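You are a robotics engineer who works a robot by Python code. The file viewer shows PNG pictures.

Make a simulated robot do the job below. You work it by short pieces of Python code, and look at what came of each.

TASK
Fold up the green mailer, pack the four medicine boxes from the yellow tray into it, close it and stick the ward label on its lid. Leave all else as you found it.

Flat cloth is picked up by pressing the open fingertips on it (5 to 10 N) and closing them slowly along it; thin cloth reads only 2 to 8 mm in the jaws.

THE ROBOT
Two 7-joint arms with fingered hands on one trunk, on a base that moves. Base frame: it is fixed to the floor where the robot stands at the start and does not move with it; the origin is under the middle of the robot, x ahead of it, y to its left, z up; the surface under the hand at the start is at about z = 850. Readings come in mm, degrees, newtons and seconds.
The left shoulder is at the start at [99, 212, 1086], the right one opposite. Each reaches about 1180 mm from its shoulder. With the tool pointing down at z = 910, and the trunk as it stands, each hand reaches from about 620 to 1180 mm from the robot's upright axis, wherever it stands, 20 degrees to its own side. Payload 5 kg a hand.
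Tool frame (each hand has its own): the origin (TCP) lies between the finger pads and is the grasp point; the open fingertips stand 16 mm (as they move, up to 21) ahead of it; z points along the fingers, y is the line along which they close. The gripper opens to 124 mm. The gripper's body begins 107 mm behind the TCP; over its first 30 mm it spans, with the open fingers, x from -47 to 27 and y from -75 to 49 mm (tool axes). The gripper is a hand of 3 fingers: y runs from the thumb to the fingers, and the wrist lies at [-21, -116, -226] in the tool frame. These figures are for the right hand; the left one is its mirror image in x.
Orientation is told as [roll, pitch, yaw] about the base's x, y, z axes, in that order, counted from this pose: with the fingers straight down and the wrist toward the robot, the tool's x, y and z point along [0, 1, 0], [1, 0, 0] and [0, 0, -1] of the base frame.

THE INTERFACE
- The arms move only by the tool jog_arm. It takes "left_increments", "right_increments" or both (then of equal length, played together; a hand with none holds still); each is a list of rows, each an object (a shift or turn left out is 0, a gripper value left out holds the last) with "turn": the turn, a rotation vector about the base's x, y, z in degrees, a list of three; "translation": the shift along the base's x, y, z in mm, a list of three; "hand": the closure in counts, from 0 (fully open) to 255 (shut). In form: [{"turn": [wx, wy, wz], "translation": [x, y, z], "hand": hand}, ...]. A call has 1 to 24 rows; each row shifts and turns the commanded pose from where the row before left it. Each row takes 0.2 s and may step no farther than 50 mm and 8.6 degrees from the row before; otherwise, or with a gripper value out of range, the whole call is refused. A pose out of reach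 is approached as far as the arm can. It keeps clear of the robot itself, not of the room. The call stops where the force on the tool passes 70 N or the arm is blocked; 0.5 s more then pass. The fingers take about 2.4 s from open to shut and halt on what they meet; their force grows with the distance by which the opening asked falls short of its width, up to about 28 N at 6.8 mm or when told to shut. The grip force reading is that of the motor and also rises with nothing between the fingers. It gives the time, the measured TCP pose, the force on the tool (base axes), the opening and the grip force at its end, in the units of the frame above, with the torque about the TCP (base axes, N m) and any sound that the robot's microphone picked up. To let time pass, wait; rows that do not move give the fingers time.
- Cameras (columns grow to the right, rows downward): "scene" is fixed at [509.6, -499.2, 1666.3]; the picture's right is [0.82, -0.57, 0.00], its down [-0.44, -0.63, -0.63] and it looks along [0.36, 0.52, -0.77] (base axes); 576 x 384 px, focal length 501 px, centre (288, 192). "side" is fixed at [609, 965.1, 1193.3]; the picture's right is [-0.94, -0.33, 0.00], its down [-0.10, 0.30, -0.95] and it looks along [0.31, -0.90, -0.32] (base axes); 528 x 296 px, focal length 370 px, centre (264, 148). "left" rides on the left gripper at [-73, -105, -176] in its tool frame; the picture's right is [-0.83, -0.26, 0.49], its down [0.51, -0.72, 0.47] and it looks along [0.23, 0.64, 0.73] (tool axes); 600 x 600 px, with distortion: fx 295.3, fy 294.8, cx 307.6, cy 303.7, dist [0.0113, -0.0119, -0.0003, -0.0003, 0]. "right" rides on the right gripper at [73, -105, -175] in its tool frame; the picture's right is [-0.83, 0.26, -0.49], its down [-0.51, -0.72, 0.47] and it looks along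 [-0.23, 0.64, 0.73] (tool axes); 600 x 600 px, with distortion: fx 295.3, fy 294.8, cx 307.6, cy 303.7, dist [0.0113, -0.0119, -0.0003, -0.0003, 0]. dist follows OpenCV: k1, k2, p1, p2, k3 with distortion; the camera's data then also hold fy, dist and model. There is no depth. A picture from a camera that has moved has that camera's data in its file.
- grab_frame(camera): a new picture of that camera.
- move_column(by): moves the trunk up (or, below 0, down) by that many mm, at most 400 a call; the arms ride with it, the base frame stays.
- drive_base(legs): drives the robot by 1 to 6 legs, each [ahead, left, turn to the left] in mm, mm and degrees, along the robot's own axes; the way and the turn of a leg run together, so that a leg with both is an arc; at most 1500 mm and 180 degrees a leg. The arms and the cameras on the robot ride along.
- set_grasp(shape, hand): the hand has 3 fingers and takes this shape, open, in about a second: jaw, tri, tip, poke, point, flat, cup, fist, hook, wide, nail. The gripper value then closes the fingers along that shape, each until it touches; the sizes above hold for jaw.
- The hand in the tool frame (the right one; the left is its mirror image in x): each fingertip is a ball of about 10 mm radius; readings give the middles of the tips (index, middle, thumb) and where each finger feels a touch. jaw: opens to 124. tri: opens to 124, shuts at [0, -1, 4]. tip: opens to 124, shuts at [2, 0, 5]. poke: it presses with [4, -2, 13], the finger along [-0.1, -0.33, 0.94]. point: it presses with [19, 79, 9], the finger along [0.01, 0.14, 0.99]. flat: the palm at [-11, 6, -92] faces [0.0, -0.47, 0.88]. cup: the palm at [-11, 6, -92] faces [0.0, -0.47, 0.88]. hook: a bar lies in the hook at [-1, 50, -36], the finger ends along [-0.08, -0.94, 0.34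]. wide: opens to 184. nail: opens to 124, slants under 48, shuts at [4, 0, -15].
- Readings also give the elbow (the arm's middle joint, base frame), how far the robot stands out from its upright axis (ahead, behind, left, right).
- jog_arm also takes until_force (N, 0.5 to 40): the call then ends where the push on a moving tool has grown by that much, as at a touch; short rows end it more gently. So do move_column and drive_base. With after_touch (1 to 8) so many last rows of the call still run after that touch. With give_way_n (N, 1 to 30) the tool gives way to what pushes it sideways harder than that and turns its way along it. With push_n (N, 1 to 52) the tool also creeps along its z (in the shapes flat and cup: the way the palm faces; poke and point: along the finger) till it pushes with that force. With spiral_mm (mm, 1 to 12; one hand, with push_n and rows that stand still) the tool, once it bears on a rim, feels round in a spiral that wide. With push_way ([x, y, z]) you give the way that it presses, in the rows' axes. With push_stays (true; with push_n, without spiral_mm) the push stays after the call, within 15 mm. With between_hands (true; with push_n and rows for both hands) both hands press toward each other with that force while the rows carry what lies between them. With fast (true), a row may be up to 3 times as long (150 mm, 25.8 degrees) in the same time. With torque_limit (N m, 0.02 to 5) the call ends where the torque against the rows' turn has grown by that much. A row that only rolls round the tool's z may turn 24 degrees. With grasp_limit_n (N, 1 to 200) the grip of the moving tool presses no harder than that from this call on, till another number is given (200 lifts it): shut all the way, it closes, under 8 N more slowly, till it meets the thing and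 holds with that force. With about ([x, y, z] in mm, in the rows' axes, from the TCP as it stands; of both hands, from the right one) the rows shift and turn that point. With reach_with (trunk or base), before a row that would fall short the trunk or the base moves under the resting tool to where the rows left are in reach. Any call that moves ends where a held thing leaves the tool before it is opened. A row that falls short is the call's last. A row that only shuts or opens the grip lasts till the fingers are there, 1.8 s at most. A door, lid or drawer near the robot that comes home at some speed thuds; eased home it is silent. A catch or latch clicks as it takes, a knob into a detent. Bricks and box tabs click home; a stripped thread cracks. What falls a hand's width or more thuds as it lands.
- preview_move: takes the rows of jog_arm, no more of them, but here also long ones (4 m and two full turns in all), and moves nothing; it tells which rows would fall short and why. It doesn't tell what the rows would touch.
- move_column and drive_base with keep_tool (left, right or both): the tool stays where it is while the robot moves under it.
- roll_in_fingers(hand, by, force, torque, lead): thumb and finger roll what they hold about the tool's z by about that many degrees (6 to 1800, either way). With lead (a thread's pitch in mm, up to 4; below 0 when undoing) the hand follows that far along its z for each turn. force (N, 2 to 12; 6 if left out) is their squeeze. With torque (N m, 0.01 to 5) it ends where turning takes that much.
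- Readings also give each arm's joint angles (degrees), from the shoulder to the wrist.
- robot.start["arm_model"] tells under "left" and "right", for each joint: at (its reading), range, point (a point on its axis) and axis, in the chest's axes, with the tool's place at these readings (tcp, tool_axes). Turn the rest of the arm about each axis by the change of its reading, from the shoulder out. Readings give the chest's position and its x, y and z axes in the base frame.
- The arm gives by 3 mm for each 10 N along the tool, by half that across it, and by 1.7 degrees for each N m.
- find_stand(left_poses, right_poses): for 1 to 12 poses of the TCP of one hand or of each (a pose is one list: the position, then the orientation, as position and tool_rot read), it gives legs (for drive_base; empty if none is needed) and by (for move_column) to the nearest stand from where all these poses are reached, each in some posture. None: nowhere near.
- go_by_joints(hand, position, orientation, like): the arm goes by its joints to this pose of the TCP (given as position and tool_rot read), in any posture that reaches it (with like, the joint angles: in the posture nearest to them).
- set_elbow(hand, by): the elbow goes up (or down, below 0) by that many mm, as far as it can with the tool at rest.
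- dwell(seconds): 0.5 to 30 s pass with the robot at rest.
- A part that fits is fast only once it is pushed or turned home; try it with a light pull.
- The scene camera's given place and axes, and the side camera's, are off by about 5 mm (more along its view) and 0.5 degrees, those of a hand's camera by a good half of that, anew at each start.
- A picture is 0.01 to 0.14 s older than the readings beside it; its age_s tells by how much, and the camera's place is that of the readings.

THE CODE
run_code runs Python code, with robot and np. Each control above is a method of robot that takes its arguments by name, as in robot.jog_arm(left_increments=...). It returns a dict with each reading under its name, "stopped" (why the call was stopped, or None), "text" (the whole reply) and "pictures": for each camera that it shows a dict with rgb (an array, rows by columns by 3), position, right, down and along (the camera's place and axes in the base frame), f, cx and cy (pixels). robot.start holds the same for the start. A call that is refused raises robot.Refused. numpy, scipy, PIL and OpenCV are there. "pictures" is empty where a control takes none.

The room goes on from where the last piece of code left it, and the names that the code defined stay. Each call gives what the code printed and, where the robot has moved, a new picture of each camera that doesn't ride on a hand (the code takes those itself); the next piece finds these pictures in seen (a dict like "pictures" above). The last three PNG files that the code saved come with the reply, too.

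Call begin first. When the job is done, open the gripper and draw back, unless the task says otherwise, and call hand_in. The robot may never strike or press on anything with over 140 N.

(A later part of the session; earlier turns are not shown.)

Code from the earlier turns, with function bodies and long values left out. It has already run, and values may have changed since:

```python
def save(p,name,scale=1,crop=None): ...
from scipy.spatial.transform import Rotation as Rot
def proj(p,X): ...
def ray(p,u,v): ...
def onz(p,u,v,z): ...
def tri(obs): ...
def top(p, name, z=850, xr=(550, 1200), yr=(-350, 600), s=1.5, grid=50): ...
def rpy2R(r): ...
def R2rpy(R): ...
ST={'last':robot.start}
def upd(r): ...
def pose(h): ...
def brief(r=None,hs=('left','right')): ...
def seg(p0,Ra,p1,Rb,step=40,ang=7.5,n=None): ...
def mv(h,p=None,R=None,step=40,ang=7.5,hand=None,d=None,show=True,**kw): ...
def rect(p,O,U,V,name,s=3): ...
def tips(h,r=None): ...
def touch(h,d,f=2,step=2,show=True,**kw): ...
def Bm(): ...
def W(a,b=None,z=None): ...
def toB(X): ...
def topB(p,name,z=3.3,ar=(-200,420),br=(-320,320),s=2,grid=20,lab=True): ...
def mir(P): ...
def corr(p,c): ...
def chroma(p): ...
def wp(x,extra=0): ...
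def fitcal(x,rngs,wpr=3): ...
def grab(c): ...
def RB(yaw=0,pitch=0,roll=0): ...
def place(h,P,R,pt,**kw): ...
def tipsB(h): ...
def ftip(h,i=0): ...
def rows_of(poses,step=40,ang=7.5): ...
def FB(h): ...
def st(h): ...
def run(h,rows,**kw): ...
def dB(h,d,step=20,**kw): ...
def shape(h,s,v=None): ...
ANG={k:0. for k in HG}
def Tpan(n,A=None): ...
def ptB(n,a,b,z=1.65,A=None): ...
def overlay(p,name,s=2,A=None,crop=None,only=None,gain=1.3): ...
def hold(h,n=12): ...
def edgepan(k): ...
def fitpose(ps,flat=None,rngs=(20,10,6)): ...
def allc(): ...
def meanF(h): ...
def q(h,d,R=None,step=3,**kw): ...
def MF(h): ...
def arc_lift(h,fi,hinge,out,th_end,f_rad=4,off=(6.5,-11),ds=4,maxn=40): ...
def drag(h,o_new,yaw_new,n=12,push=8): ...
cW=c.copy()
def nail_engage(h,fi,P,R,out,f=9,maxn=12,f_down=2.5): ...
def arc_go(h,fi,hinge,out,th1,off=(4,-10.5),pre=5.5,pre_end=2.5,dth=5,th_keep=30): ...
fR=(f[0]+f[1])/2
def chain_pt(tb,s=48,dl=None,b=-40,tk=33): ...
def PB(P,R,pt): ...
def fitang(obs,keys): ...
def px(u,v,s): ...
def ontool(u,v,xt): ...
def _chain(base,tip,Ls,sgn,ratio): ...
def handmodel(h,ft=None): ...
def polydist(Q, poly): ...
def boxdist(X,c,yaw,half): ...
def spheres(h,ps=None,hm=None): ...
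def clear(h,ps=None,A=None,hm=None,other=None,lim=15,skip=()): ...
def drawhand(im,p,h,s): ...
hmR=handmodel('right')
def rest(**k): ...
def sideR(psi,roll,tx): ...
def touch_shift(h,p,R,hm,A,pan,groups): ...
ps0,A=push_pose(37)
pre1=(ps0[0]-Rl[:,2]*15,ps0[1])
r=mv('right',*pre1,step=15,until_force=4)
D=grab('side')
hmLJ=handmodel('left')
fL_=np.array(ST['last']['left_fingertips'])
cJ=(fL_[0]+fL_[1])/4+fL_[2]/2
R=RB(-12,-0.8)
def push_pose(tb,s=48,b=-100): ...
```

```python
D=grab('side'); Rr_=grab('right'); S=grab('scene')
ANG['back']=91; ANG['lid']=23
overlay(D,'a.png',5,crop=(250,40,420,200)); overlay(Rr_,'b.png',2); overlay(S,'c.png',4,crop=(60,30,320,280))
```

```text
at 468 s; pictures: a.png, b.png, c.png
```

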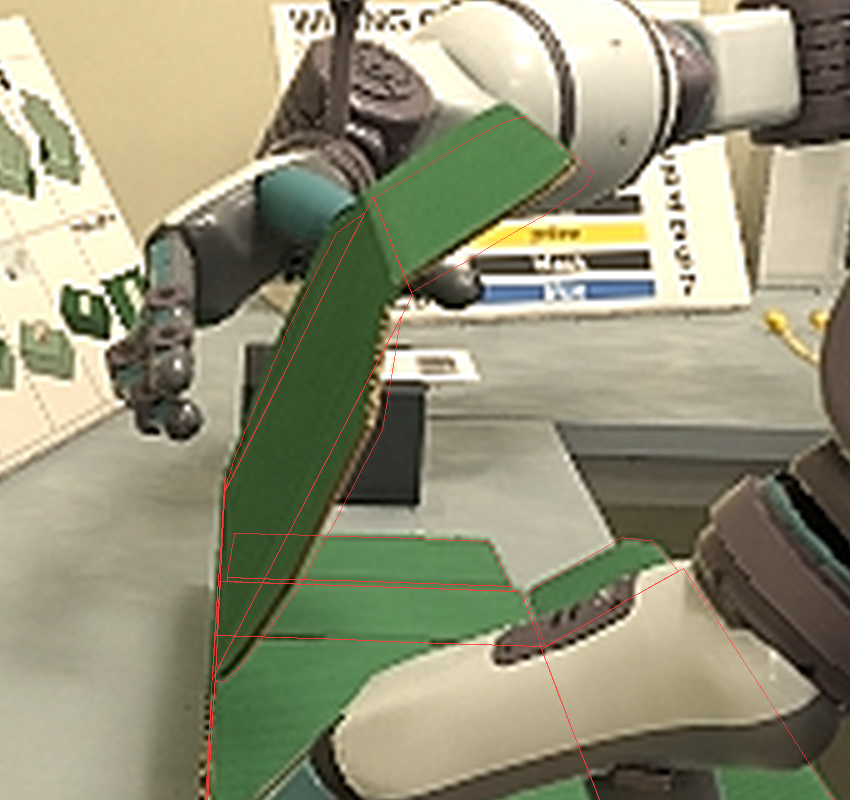

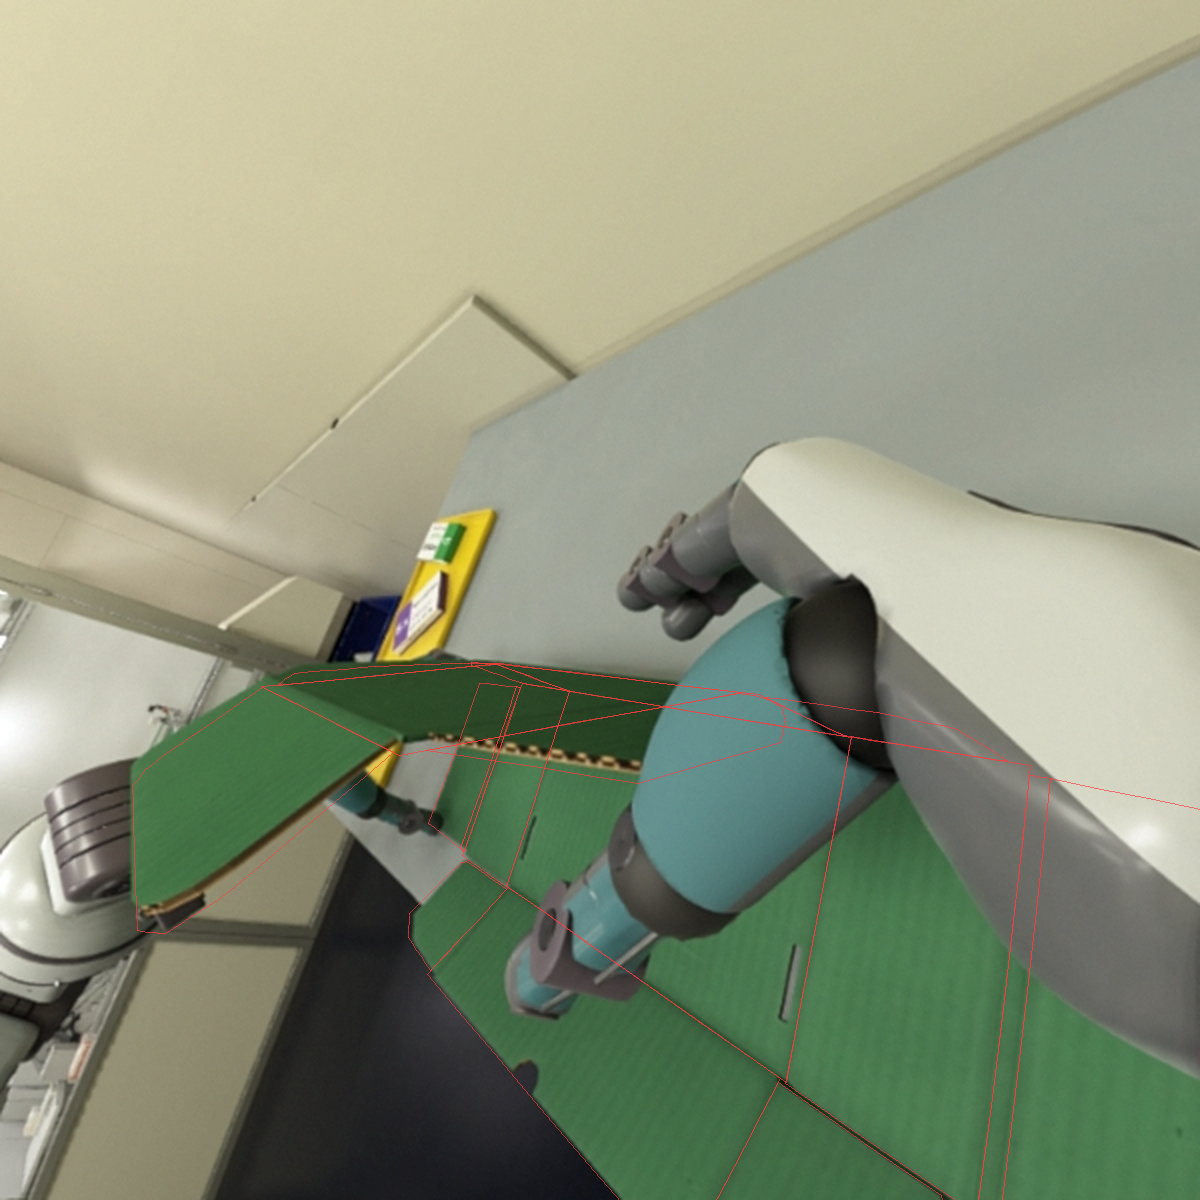

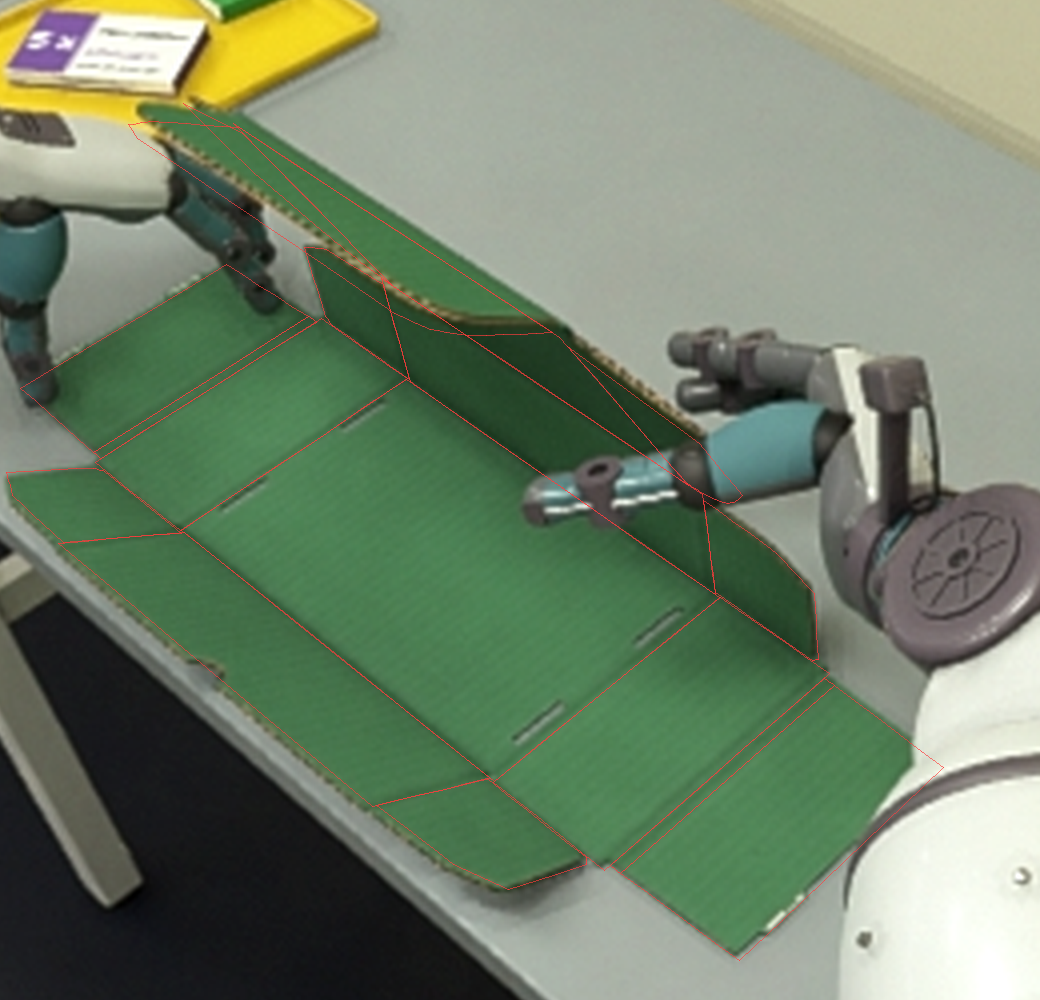

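```python
ANG['back']=90.5; ANG['lid']=21.5; ANG['tuck']=33
ftShutR=[[8,11,5],[-16,11,5],[0,-12,4]]; hmRs=handmodel('right',ftShutR)
def lidgrip(l,s=52,b=-106,roll=66):
    A=rest(lid=l); R=RB(0,90-(A['back']+l),roll)
    return PB(ptB('lid',158+s,b,1.65,A),R,[-4,0,4]),A
for l in (21.5,0,-20,-40):
    ps,A=lidgrip(l); print(l,np.round(toB(ps[0]+ps[1]@[-21,-116,-226])),clear('right',ps,A,hmRs,lim=10))
ps,A=lidgrip(21.5); print(clear('right',ps,A,hmR,lim=10))
p0,R0_=pose('right')
for f in np.linspace(0,1,5):
    Rr=Rot.from_rotvec(Rot.from_matrix(ps[1]@R0_.T).as_rotvec()*f).as_matrix()@R0_; print(clear('right',(p0+f*(ps[0]-p0),Rr),A,hmR,lim=10))
print(robot.preview_move(right_increments=rows_of([pose('right')]+[lidgrip(l)[0] for l in (21.5,0,-20,-40)],step=500,ang=100))['text'])
```

```text
21.5 [ -77. -323.  157.] {('mid3', 'lid'): -0.0, ('idx3', 'lid'): -0.0, ('th2', 'lid'): 9.0, ('th3', 'lid'): -0.0, ('palm', 'fR'): 9.0, ('th2', 'fR'): 3.0, ('mid3', 'fR'): 1.0, ('idx3', 'fR'): 7.0, ('th1', 'fR'): 9.0, ('th3', 'fR'): 1.0, ('wrist', 'disp'): 8.0}
0 [ -38. -323.  209.] {('mid3', 'lid'): -0.0, ('idx3', 'lid'): -0.0, ('th2', 'lid'): 9.0, ('th3', 'lid'): -0.0, ('palm', 'fR'): 9.0, ('th2', 'fR'): 3.0, ('mid3', 'fR'): 1.0, ('idx3', 'fR'): 7.0, ('th1', 'fR'): 9.0, ('th3', 'fR'): 1.0}
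-20 [  13. -323.  241.] {('mid3', 'lid'): -0.0, ('idx3', 'lid'): -0.0, ('th2', 'lid'): 9.0, ('th3', 'lid'): -0.0, ('palm', 'fR'): 9.0, ('th2', 'fR'): 3.0, ('mid3', 'fR'): 1.0, ('idx3', 'fR'): 7.0, ('th1', 'fR'): 9.0, ('th3', 'fR'): 1.0}
-40 [  72. -323.  254.] {('mid3', 'lid'): -0.0, ('idx3', 'lid'): -0.0, ('th2', 'lid'): 9.0, ('th3', 'lid'): -0.0, ('palm', 'fR'): 9.0, ('th2', 'fR'): 3.0, ('mid3', 'fR'): 1.0, ('idx3', 'fR'): 7.0, ('th1', 'fR'): 9.0, ('th3', 'fR'): 1.0}
{('palm', 'fR'): 9.0, ('wrist', 'disp'): 8.0}
{('th2', 'fR'): 7.0, ('th1', 'fR'): 5.0}
{('th1', 'fR'): 8.0}
{}
{}
{('palm', 'fR'): 9.0, ('wrist', 'disp'): 8.0}
every row is in reach
right fingertips at the last pose, as now bent (base frame): [[917.0, 168.0, 932.0], [906.0, 156.0, 913.0], [807.0, 135.0, 1019.0]]
at 470 s; pictures: scene, side
```

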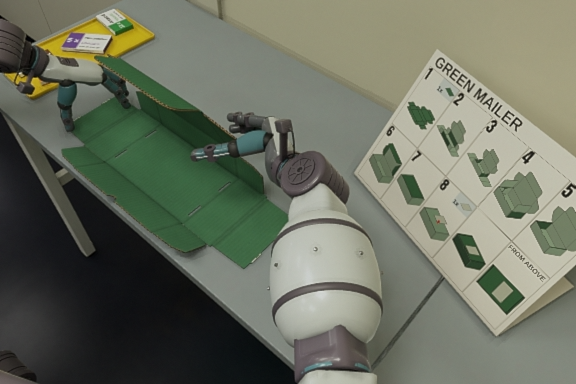

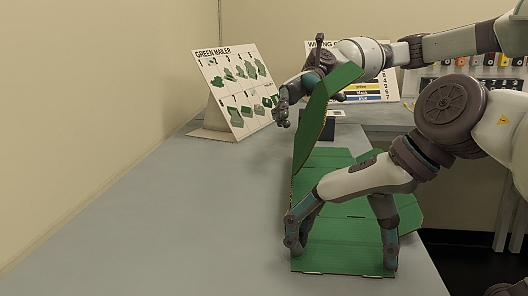

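```python
def TB(h): return np.round(np.array(ST['last'][h+'_wrist_torque'])@Bm(),2)
mv('right',*lidgrip(6)[0],step=10,ang=3); st('right')
upd(robot.jog_arm(right_increments=[{'hand':255}]*2+[{}]*6,grasp_limit_n=22)); st('right'); print(TB('right'))
ls=[6,-4,-14,-22,-30,-36]
for a_,b_ in zip(ls[:-1],ls[1:]):
    run('right',rows_of([lidgrip(t)[0] for t in np.linspace(a_,b_,4)])+[{}]*3); print(b_,np.round(MF('right'),1),TB('right'),ST['last']['right_width'])
    if abs(TB('right')[1])>0.45 or np.linalg.norm(MF('right'))>8: break
overlay(grab('side'),'a.png',2.5,A=rest(lid=b_))
```

```text
R p [820.8 136.3 986.7] rot [66.1 -6.3 13.8] F [-0.4 -0.4  0.5] w 117.1 g 0.0 jaw
  t 475.0 stopped: None ["right joints allow a turn about the tool's z of: [170.0, -360.0]"]
R tips [[144.1, -101.5, 150.8], [146.7, -111.6, 128.7], [1.1, -106.9, 128.9]] F [-0.5 -0.3  0.5] w 117.1 g 0.0  ['left_touch: [-, [10.9, 68.6, 16.1], [-1.0, -68.4, 9.6]]']
R tips [[76.0, -100.2, 144.3], [83.3, -110.3, 120.9], [61.5, -105.8, 133.3]] F [ 1.1  0.8 -0.1] w 0.0 g 21.9  ['left_touch: [-, [10.4, 69.6, 16.0], [-1.2, -69.0, 10.3]]', 'right_touch: [[9.3, -2.6, 4.9], [-16.5, 1.1, 5.3], [1.1, -5.3, 3.0]]']
[-0.02 -0.07 -0.03]
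-4 [1.4 0.2 1.9] [-0.03 -0.15 -0.02] 0.0
-14 [2.3 1.5 4. ] [-0.06 -0.23 -0.06] 0.0
-22 [ 2.9 -0.7  6.6] [-0.01 -0.22  0.02] 0.0
-30 [3.3 0.2 6.9] [-0.02 -0.18 -0.02] 0.0
-36 [4.  0.9 9.6] [ 0.02 -0.13  0.02] 0.0
at 488 s; pictures: scene, side, a.png
```

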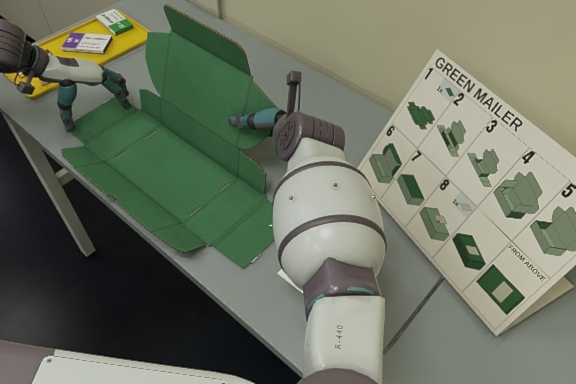

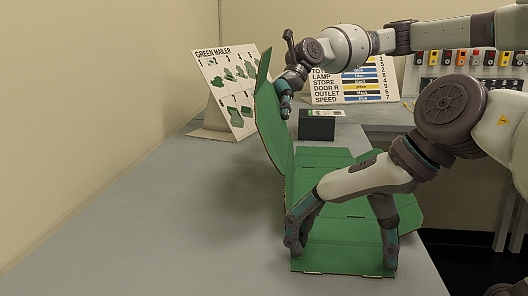

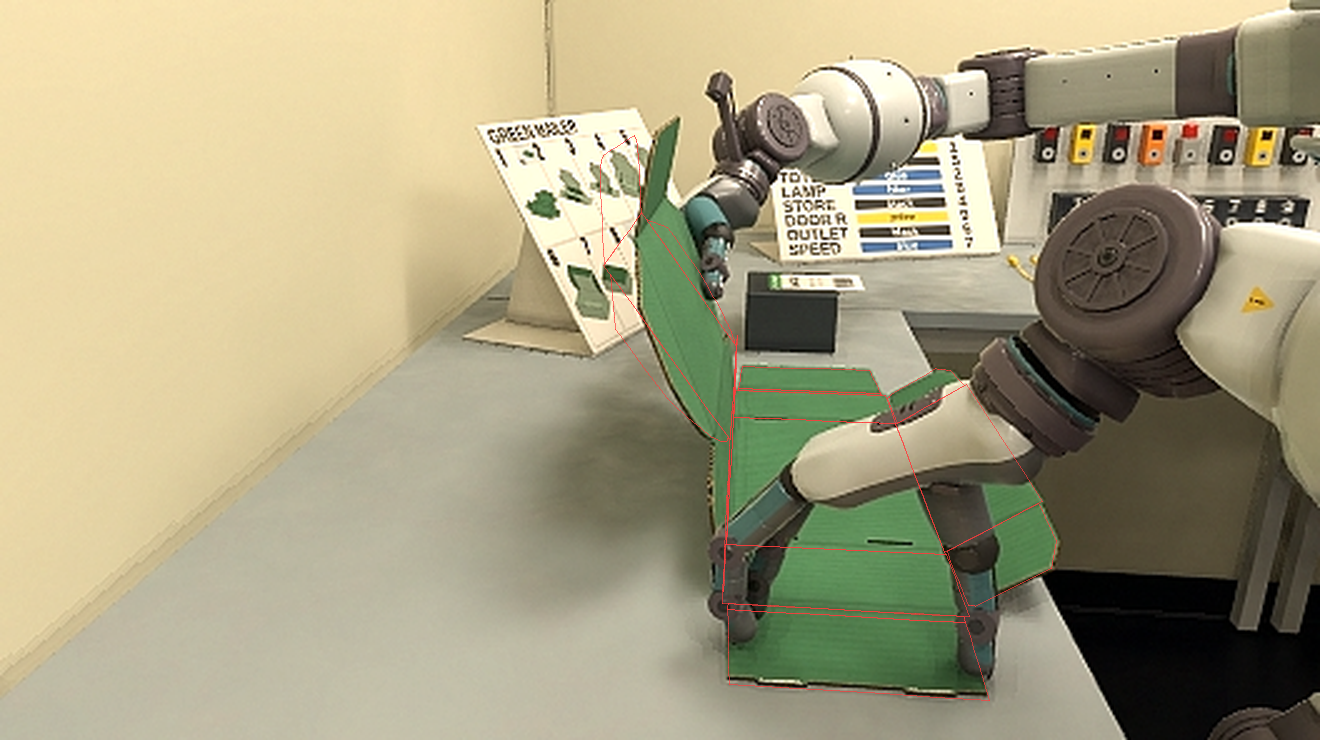

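```python
q('right',[0.5,0,3.5]); print(np.round(MF('right'),1),TB('right'))
for i in range(3):
    p0,R0_=pose('right'); g=p0+R0_@[-4,0,4]; Rn=Rot.from_rotvec(Bm()[:,1]*6,degrees=True).as_matrix()@R0_
    F=MF('right'); er=np.array([0.45,0,0.89]); d=er*np.clip((F@er)*0.3,-1.5,1.5)+np.array([0.89,0,-0.45])*1.0
    run('right',rows_of([(p0,R0_),(g+Bm()@d-Rn@[-4,0,4],Rn)],ang=2)+[{}]*3); print(np.round(MF('right'),1),TB('right'))
overlay(grab('side'),'a.png',2.5,A=rest(back=86,lid=-32))
```

```text
[1.9 1.3 3.2] [ 0.02 -0.19 -0.01]
[ 1.8 -0.  -0.3] [-0.1  -0.24 -0.03]
[ 3.1 -1.2  0.3] [-0.2  -0.4   0.02]
[ 3.4 -0.7 -0.2] [-0.18 -0.37 -0.02]
at 493 s; pictures: scene, side, a.png
```

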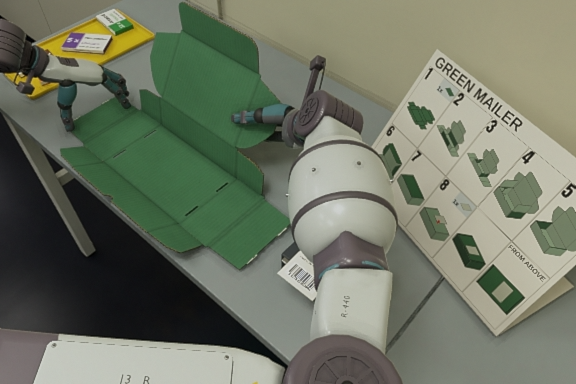

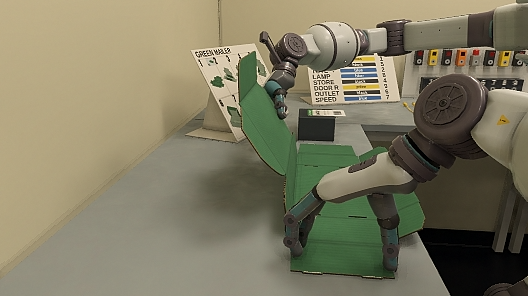

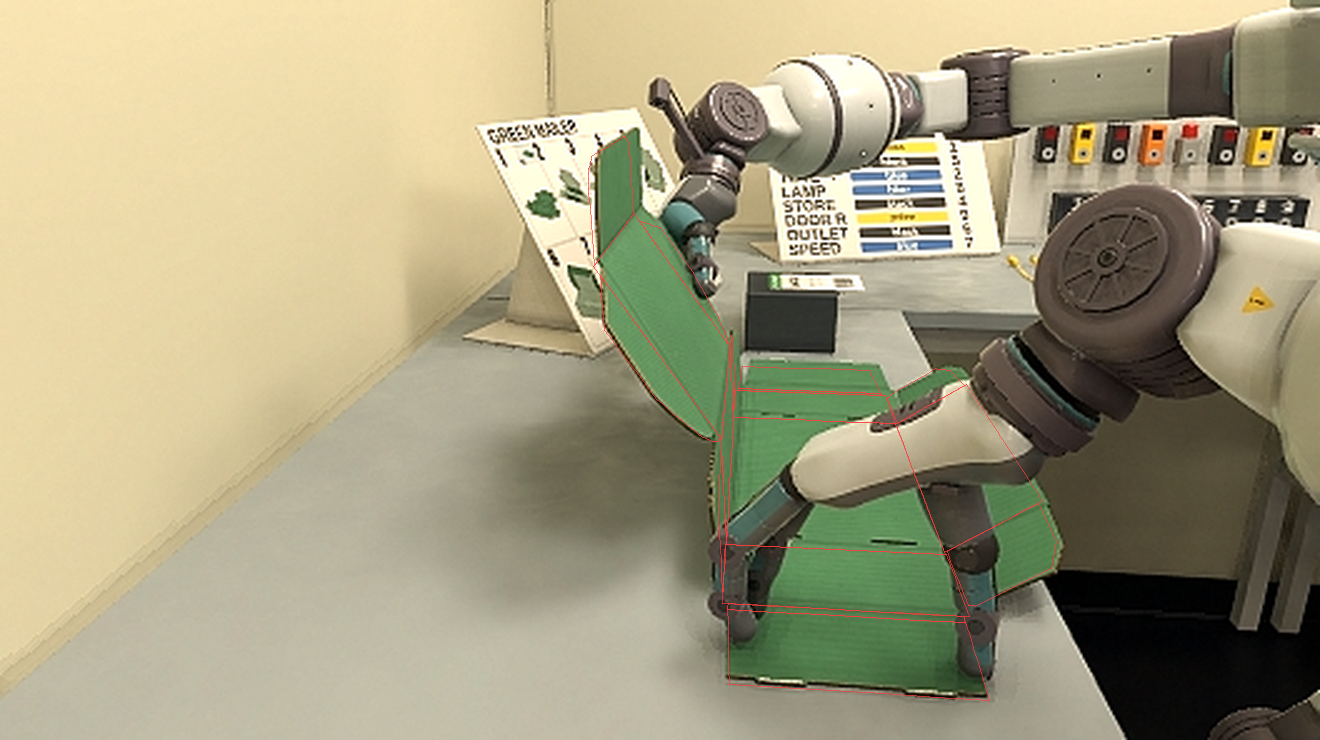

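```python
mv('right',*lidgrip(-22)[0],step=4,ang=4); print(MF('right'))
upd(robot.jog_arm(right_increments=[{'hand':60}]*2))
dB('right',[0,-60,25],step=15); dB('right',[-60,-50,90],step=25)
fitpose(allc(),flat=['iL','iR'],rngs=(16,8,5))
ANG['lid']=-10
D=grab('side'); overlay(D,'a.png',3); overlay(grab('right'),'b.png',2)
```

```text
R p [847.1 143.9 986. ] rot [66.2 21.9 14.3] F [ 1.9 -1.9  0.4] w 0.0 g 22.2 jaw
  t 495.2 stopped: None ["right joints allow a turn about the tool's z of: [150.0, -210.0]"]
[ 1.38489958 -2.30261876  0.4       ]
R tips [[154.6, -159.7, 142.5], [146.1, -169.6, 121.5], [44.4, -164.5, 178.9]] F [ 0.1 -0.5 -0.3] w 95.3 g 0.0  ['left_touch: [-, [10.7, 67.8, 16.0], [0.0, -68.7, 9.6]]']
R tips [[95.4, -208.2, 234.7], [86.8, -218.2, 213.6], [-14.9, -213.1, 271.0]] F [-0.1  0.3 -0.3] w 95.4 g 0.1  ['left_touch: [-, [11.2, 68.7, 15.8], [0.7, -68.4, 10.3]]']
pose [719.04 223.86  13.12] [27, 20, 8, 23] med 0.23
at 501 s; pictures: scene, side, a.png, b.png
```

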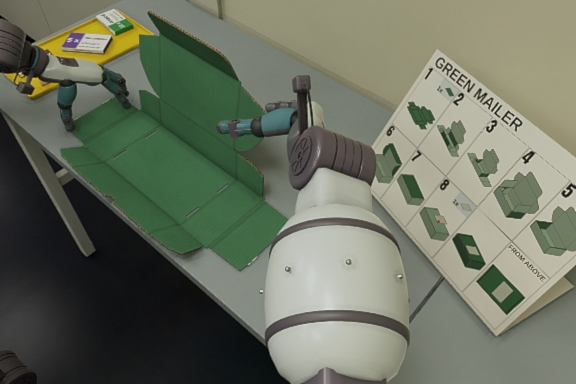

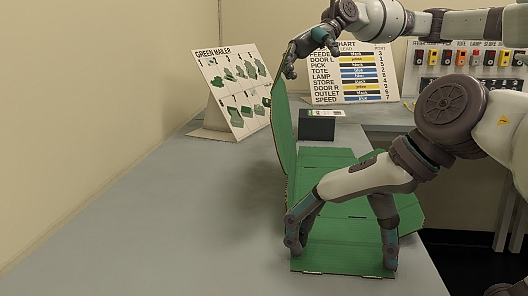

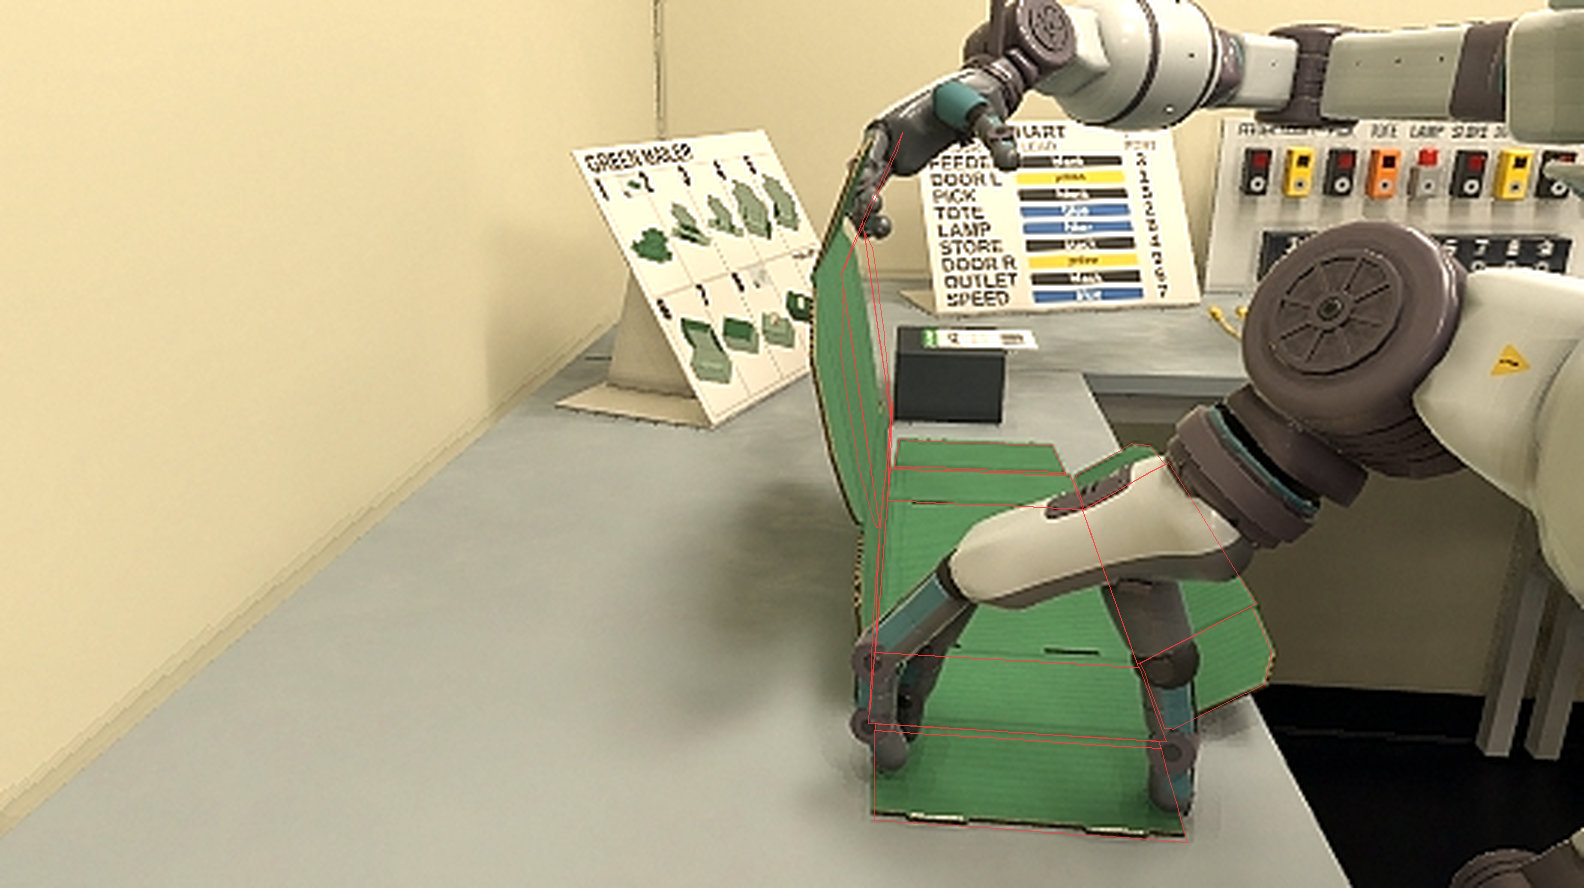

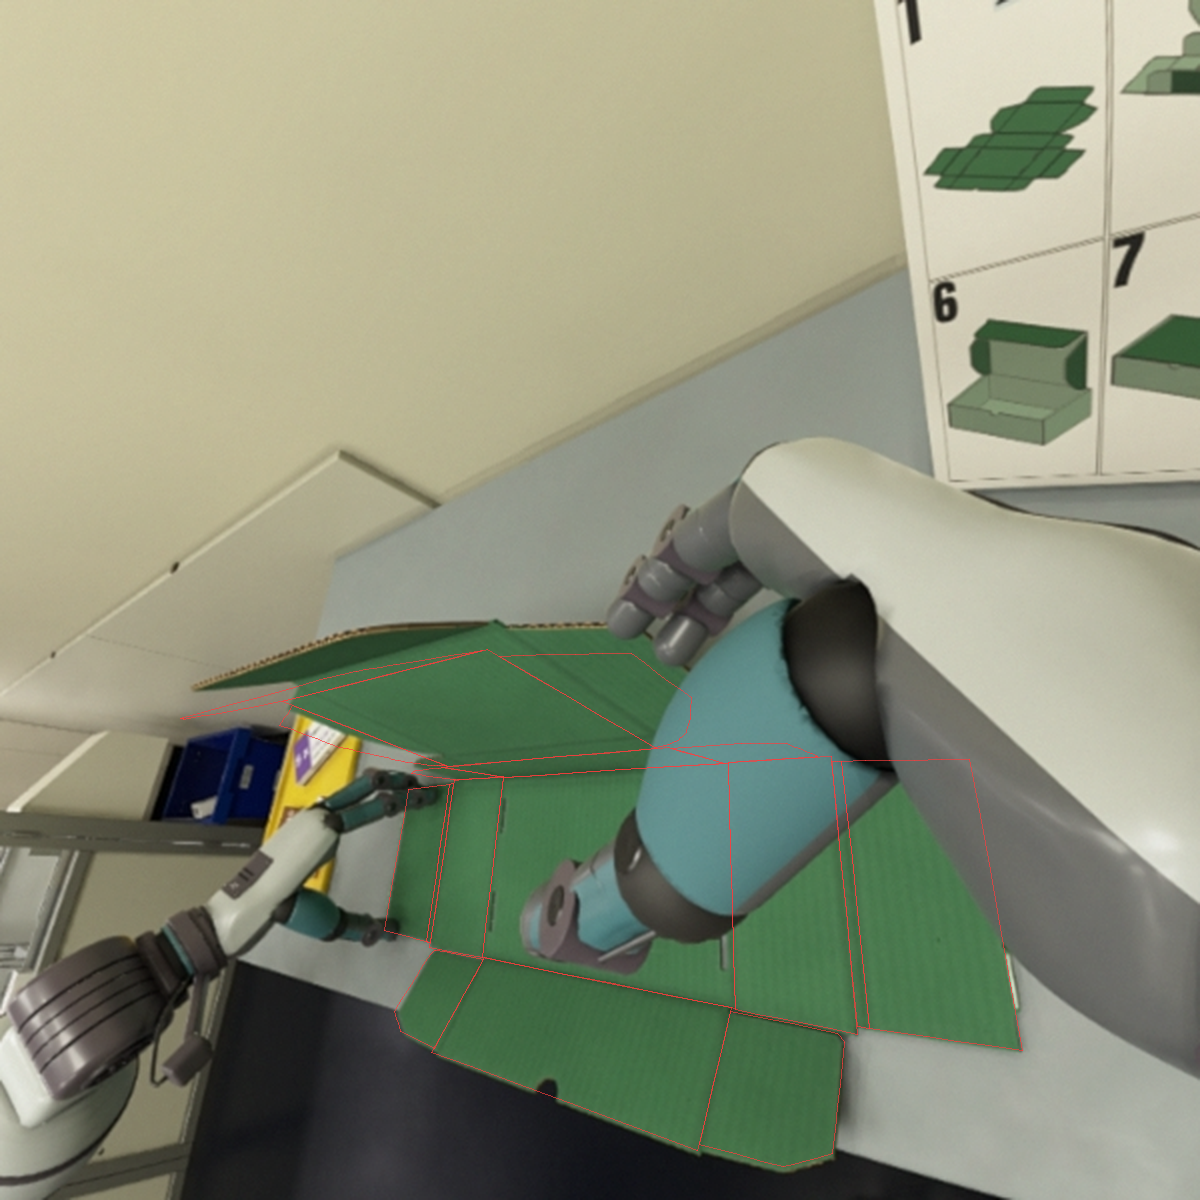

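```python
ANG['back']=84.5; ANG['lid']=-8
shape('right','jaw',0); hmR=handmodel('right'); f=np.array(ST['last']['right_fingertips']); fR=(f[0]+f[1])/2
def push_pose(tb,s=32,b=-100):
    psi=np.interp(tb,[80,125],[14,-2]); roll=np.interp(tb,[80,125],[64,62])
    A=rest(back=tb,lid=ANG['lid']+min(4,max(0,tb-ANG['back'])/6)); R=sideR(psi,roll,20)
    p,_=PB(ptB('lid',158+s,b,-10,A),R,fR); return (touch_shift('right',p,R,hmR,A,'lid',['idx3','mid3']),R),A
for tb in (78,84,100,112,123):
    ps,A=push_pose(tb); print(tb,np.round(toB(ps[0]+ps[1]@[-21,-116,-226])),clear('right',ps,A,hmR,lim=8))
ps=push_pose(78)[0]; pre=(ps[0]+Bm()@[0,-100,45],ps[1])
def chk(h,path,A=None,hm=None,lim=8,n=6,other=None):
    for a_,b_ in zip(path[:-1],path[1:]):
        for f in np.linspace(0,1,n):
            Rr=Rot.from_rotvec(Rot.from_matrix(b_[1]@a_[1].T).as_rotvec()*f).as_matrix()@a_[1]
            c_=clear(h,(a_[0]+f*(b_[0]-a_[0]),Rr),A,hm,lim=lim,other=other)
            if c_: print('  ',np.round(toB(a_[0]+f*(b_[0]-a_[0]))),c_)
def prev(h,path): 
    t=robot.preview_move(**{h+'_increments':rows_of(path,step=500,ang=100)})['text']; print(t.split('\n')[0]); return t.startswith('every')
chk('right',[pose('right'),pre,ps]); prev('right',[pose('right'),pre,ps,push_pose(100)[0],push_pose(123)[0]])
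```

```text
78 [  51. -360.  231.] {('mid3', 'lid'): 3.0, ('idx3', 'lid'): 0.0, ('mid3', 'fR'): 6.0, ('palm', 'fR'): -2.0, ('idx1', 'fR'): 3.0, ('mid1', 'fR'): 8.0}
84 [  36. -360.  234.] {('mid3', 'lid'): 1.0, ('idx3', 'lid'): 0.0, ('mid3', 'fR'): 5.0, ('idx1', 'fR'): 6.0, ('palm', 'fR'): 0.0}
100 [  -6. -358.  234.] {('mid3', 'lid'): 0.0, ('idx3', 'lid'): 4.0, ('mid3', 'fR'): 4.0}
112 [ -37. -357.  227.] {('mid3', 'lid'): 0.0, ('idx3', 'lid'): 7.0, ('mid3', 'fR'): 3.0}
123 [ -64. -356.  217.] {('mid3', 'lid'): -0.0, ('mid3', 'fR'): 3.0}
   [  55. -221.  208.] {('idx3', 'fR'): 6.0}
   [  57. -223.  194.] {('idx3', 'fR'): 6.0}
   [  59. -224.  180.] {('idx3', 'fR'): 7.0}
   [  59. -224.  180.] {('idx3', 'fR'): 7.0}
   [  59. -204.  171.] {('mid3', 'fR'): 8.0, ('idx3', 'fR'): 5.0}
   [  59. -184.  162.] {('mid3', 'fR'): 8.0, ('idx3', 'fR'): 7.0}
every row is in reach
at 508 s; pictures: scene, side
```

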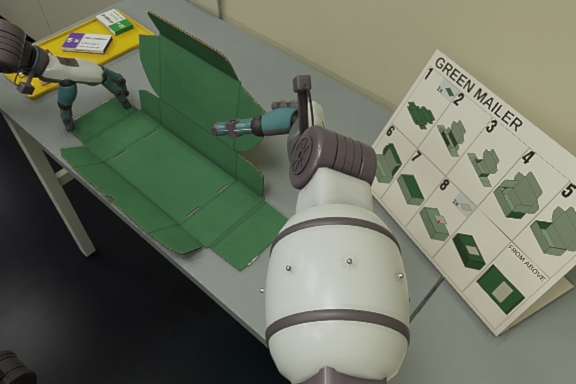

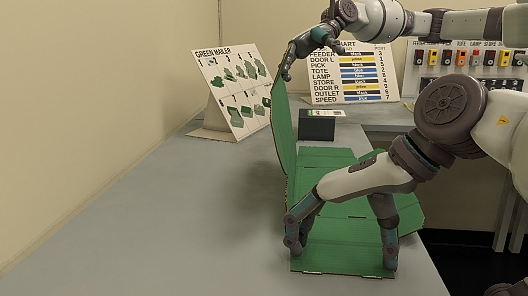

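```python
pp=lambda t: push_pose(t,s=32,b=-110)
ps=pp(76)[0]; pre=(ps[0]+Bm()@[5,-100,45],ps[1])
mv('right',*pre,step=15,ang=4); mv('right',*ps,step=12); st('right')
run('right',rows_of([pp(t)[0] for t in np.linspace(76,123,13)])+[{}]*3); st('right'); print(MF('right'))
overlay(grab('side'),'b.png',2.5,A=pp(123)[1])
run('right',rows_of([pp(t)[0] for t in np.linspace(123,76,12)])+[{}]*3); st('right')
mv('right',*pre,step=20)
fitpose(allc(),flat=['iL','iR'],rngs=(10,5))
ANG['back']=90
overlay(grab('side'),'a.png',3); overlay(grab('scene'),'c.png',4,crop=(60,0,320,280))
```

```text
R p [ 837.5   12.2 1027. ] rot [69.9 21.9 32.5] F [0.7 0.1 0.1] w 116.5 g 0.0 jaw
  t 511.5 stopped: None ["right joints allow a turn about the tool's z of: [140.0, -130.0]"]
R p [812.3 106.7 983.8] rot [69.9 21.9 32.3] F [ 0.2 -0.5  0.3] w 116.5 g 0.0 jaw
  t 514.4 stopped: None ["right joints allow a turn about the tool's z of: [160.0, -150.0]"]
R tips [[126.3, -106.6, 114.3], [121.3, -116.1, 91.8], [0.5, -154.9, 160.3]] F [ 0.1 -0.5  0.3] w 116.5 g 0.0  ['left_touch: [-, [10.8, 69.3, 16.2], [-1.4, -67.8, 9.9]]']
R tips [[36.1, -105.6, 115.6], [37.5, -115.8, 92.2], [-97.3, -153.8, 128.3]] F [ 2.7 -0.4 -0.2] w 116.7 g 0.1  ['left_touch: [-, [10.9, 68.6, 15.7], [-1.2, -67.3, 9.9]]', 'right_touch: [-, [-19.4, 65.5, 9.0], -]']
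[ 1.8266029  -0.00467398 -0.22      ]
R tips [[126.2, -106.1, 114.5], [121.6, -116.2, 93.2], [0.4, -154.6, 160.3]] F [-0.1  0.5  0.7] w 115.7 g 0.0  ['left_touch: [-, [11.3, 69.2, 15.7], [-1.7, -68.3, 9.3]]']
R p [ 837.6    9.9 1027.8] rot [70.1 21.9 32.4] F [-0.1  1.2 -0.5] w 115.7 g 0.1 jaw
  t 524.8 stopped: None ["right joints allow a turn about the tool's z of: [140.0, -130.0]"]
pose [719.51 222.73  13.06] [30, 17, 8, 25] med 0.28
at 530 s; pictures: scene, side, b.png, a.png, c.png
```

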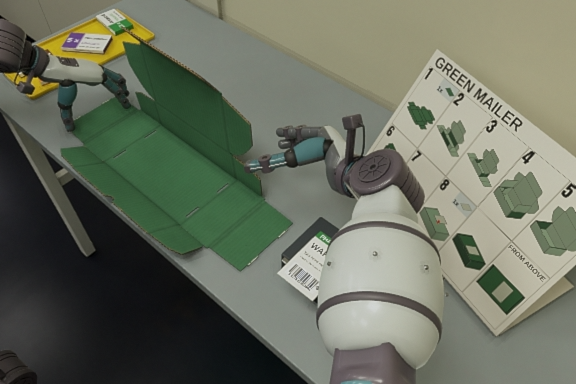

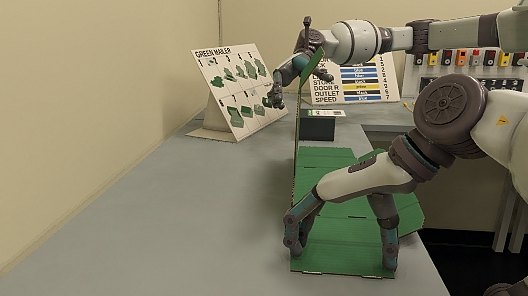

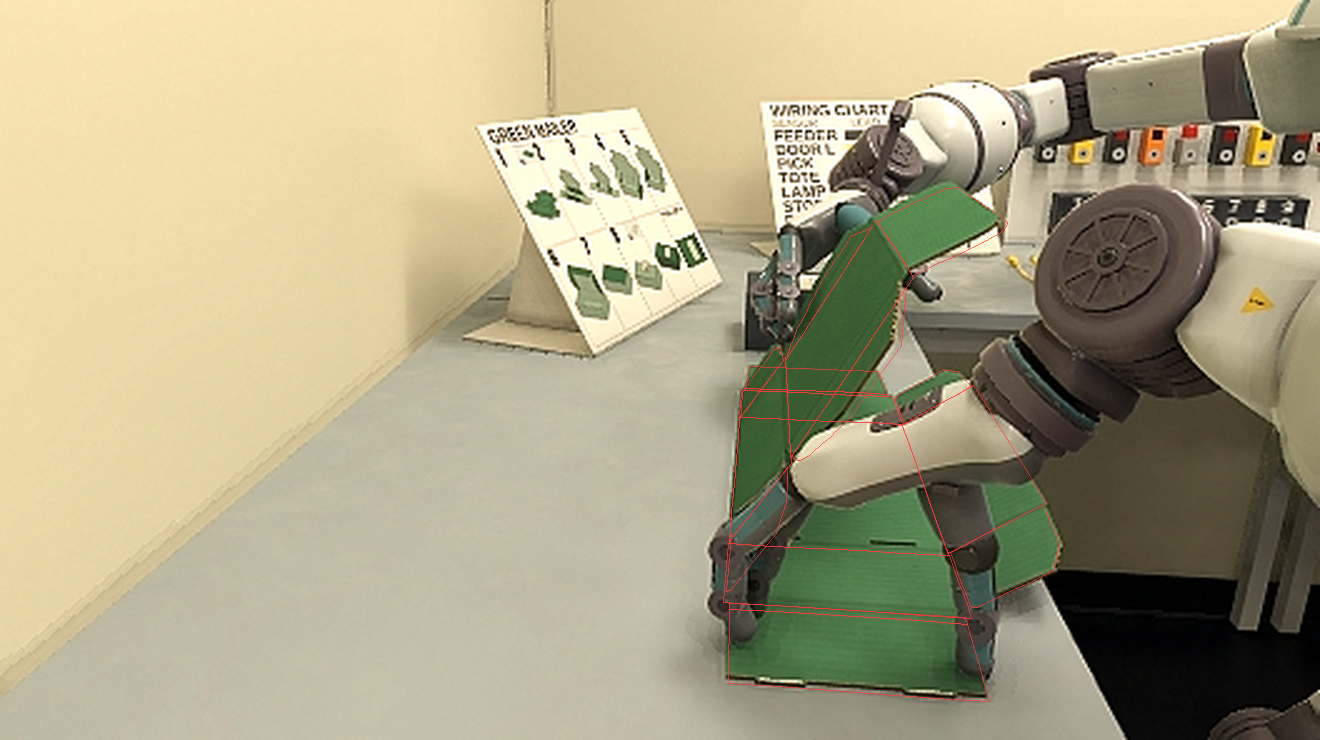

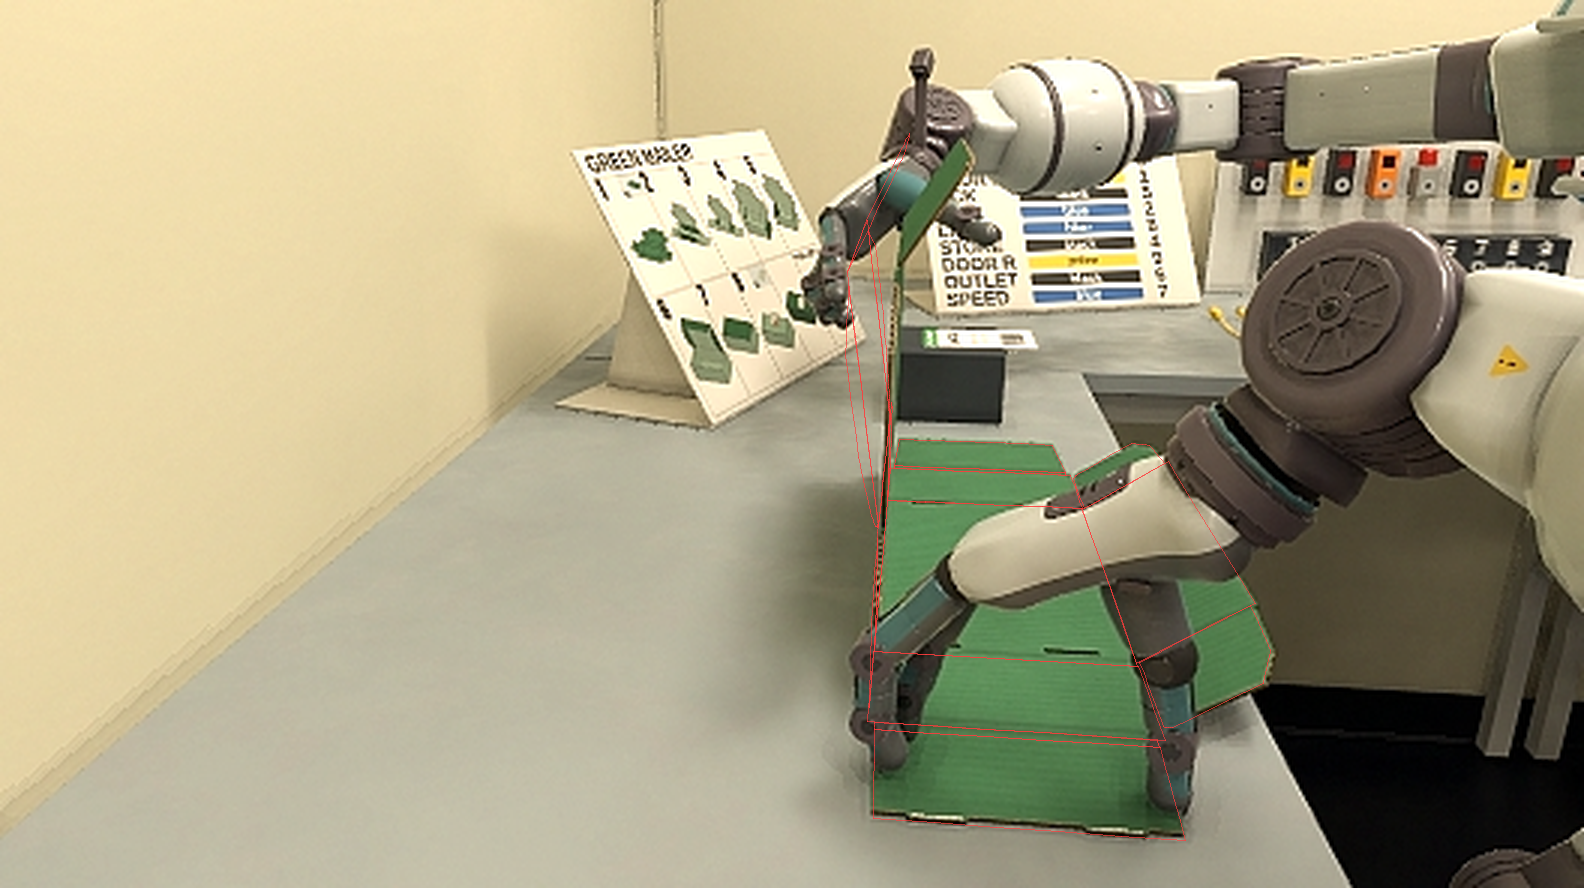

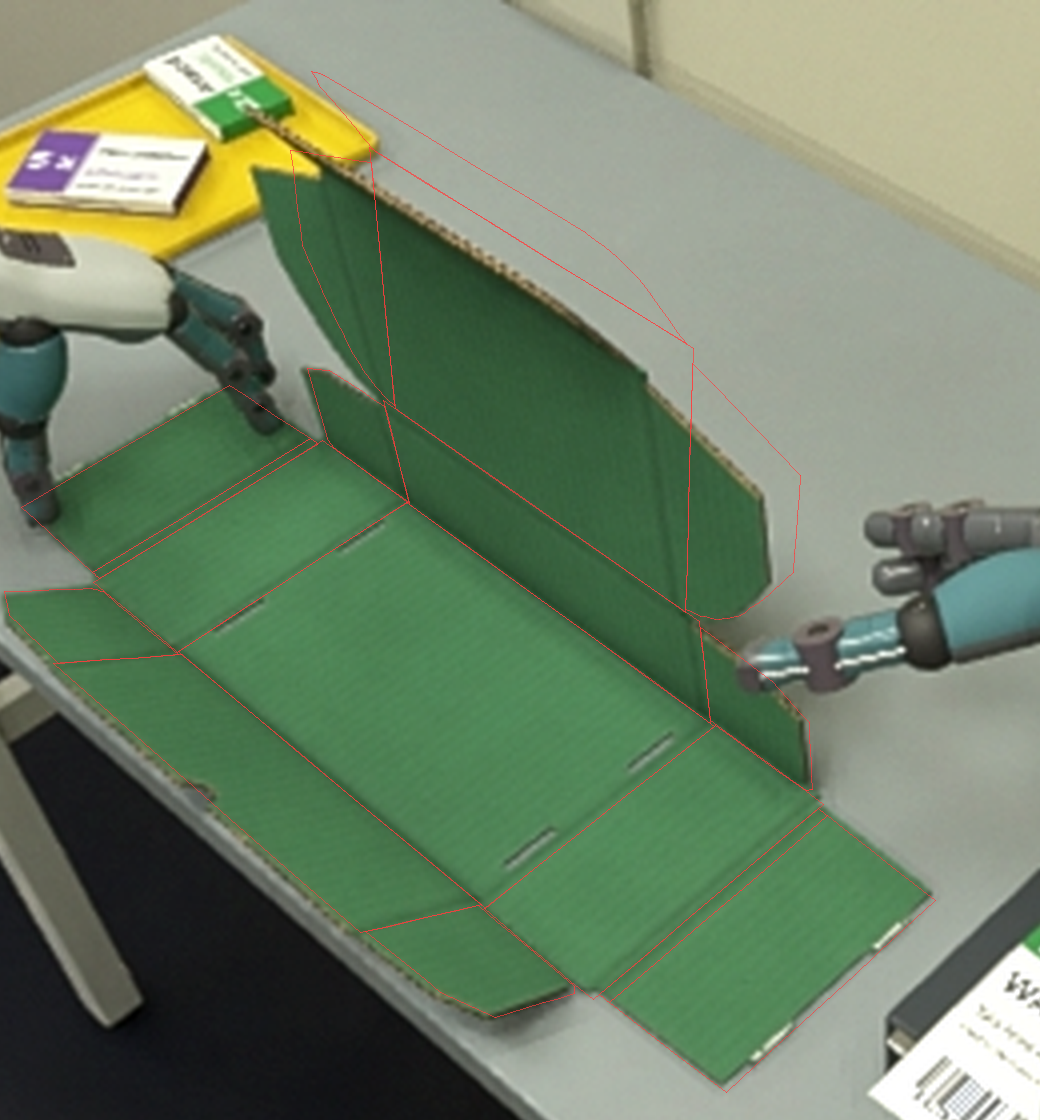

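```python
ANG['back']=90.5; ANG['lid']=1
dB('left',[-10,20,90])
path=[pose('right'),(W([20,-290,260]),RB(20,10,35)),(W([-60,-250,230]),RB(20,0,0))]
chk('right',path)
for ps in path[1:]: mv('right',*ps,step=30,ang=6)
r=upd(robot.drive_base(legs=[[-120,0,0]])); print(r['robot x, y, heading']); st('left'); st('right')
shape('left','wide',0); shape('right','nail',151)
hmLW=handmodel('left'); hmRN=handmodel('right')
hp=PB([12,150,14],RB(-90,-0.3,-8),cW); print({k:v for k,v in clear('left',hp,rest(front=120),hmLW).items() if k[1] not in('table','oL','sL','iL','base')})
path=[pose('left'),(W([-60,230,150]),hp[1]),(hp[0]+[0,0,110],hp[1]),(hp[0]+[0,0,25],hp[1])]; chk('left',path); prev('left',path)
tR=ftip('right',2)
def fw_pose(t):
    s=np.interp(t,[30,90,120],[58,60,64]); A=rest(front=t)
    return PB(ptB('front',-79.5-s,-60,-10.5,A),RB(12,-5),tR),A
for t in (28,34,50,70,90,105,120):
    ps,A=fw_pose(t); print(t,clear('right',ps,A,hmRN,other=spheres('left',hp,hmLW),lim=8))
```

```text
L tips [[49.0, 250.5, 87.4], [53.9, 274.0, 88.0], [-79.4, 285.6, 86.7]] F [ 0.1 -0.4 -0.1] w 114.2 g 0.0  []
R p [ 802.   -55.3 1112.3] rot [34.8 10.  33.2] F [ 0.   0.1 -0.3] w 115.7 g 0.1 jaw
  t 537.0 stopped: None ["right joints allow a turn about the tool's z of: [170.0, -130.0]"]
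R p [ 718.7  -35.1 1079. ] rot [-0.1  0.1 32.9] F [-0.7 -0.1  0.3] w 115.7 g 0.0 jaw
  t 539.5 stopped: None ["right joints allow a turn about the tool's z of: [120.0, -220.0]"]
[18.8, 39.4, 15.1]
L tips [[-66.0, 246.0, 87.3], [-61.1, 269.5, 87.9], [-194.3, 281.3, 86.6]] F [-0.9  0.1 -0.2] w 114.2 g 0.0  []
R tips [[-114.0, -221.2, 224.7], [-104.9, -243.2, 223.7], [-244.9, -277.2, 226.7]] F [-0.1  0.4  0.1] w 115.7 g 0.1  []
{('wrist', 'fL'): 10.0, ('palm', 'fL'): 10.0, ('flange', 'fL'): 2.0}
   [  8. 149.  88.] {('palm', 'fL'): 8.0}
   [  8. 149.  71.] {('palm', 'fL'): 5.0}
   [  8. 149.  54.] {('palm', 'fL'): 5.0, ('flange', 'fL'): 3.0}
   [  8. 149.  37.] {('palm', 'fL'): 6.0, ('flange', 'fL'): 2.0}
   [  8. 149.  20.] {('palm', 'fL'): 6.0, ('flange', 'fL'): 2.0}
every row is in reach
28 {('th2', 'front'): -1.0, ('th3', 'front'): -2.0, ('th3', 'table'): 8.0}
34 {('th2', 'front'): 2.0, ('th3', 'front'): 0.0}
50 {('th2', 'front'): 8.0, ('th3', 'front'): -0.0}
70 {('th3', 'front'): -0.0}
90 {('th3', 'front'): 0.0}
105 {('th3', 'front'): -0.0}
120 {('th3', 'front'): 0.0}
at 547 s; pictures: scene, side
```

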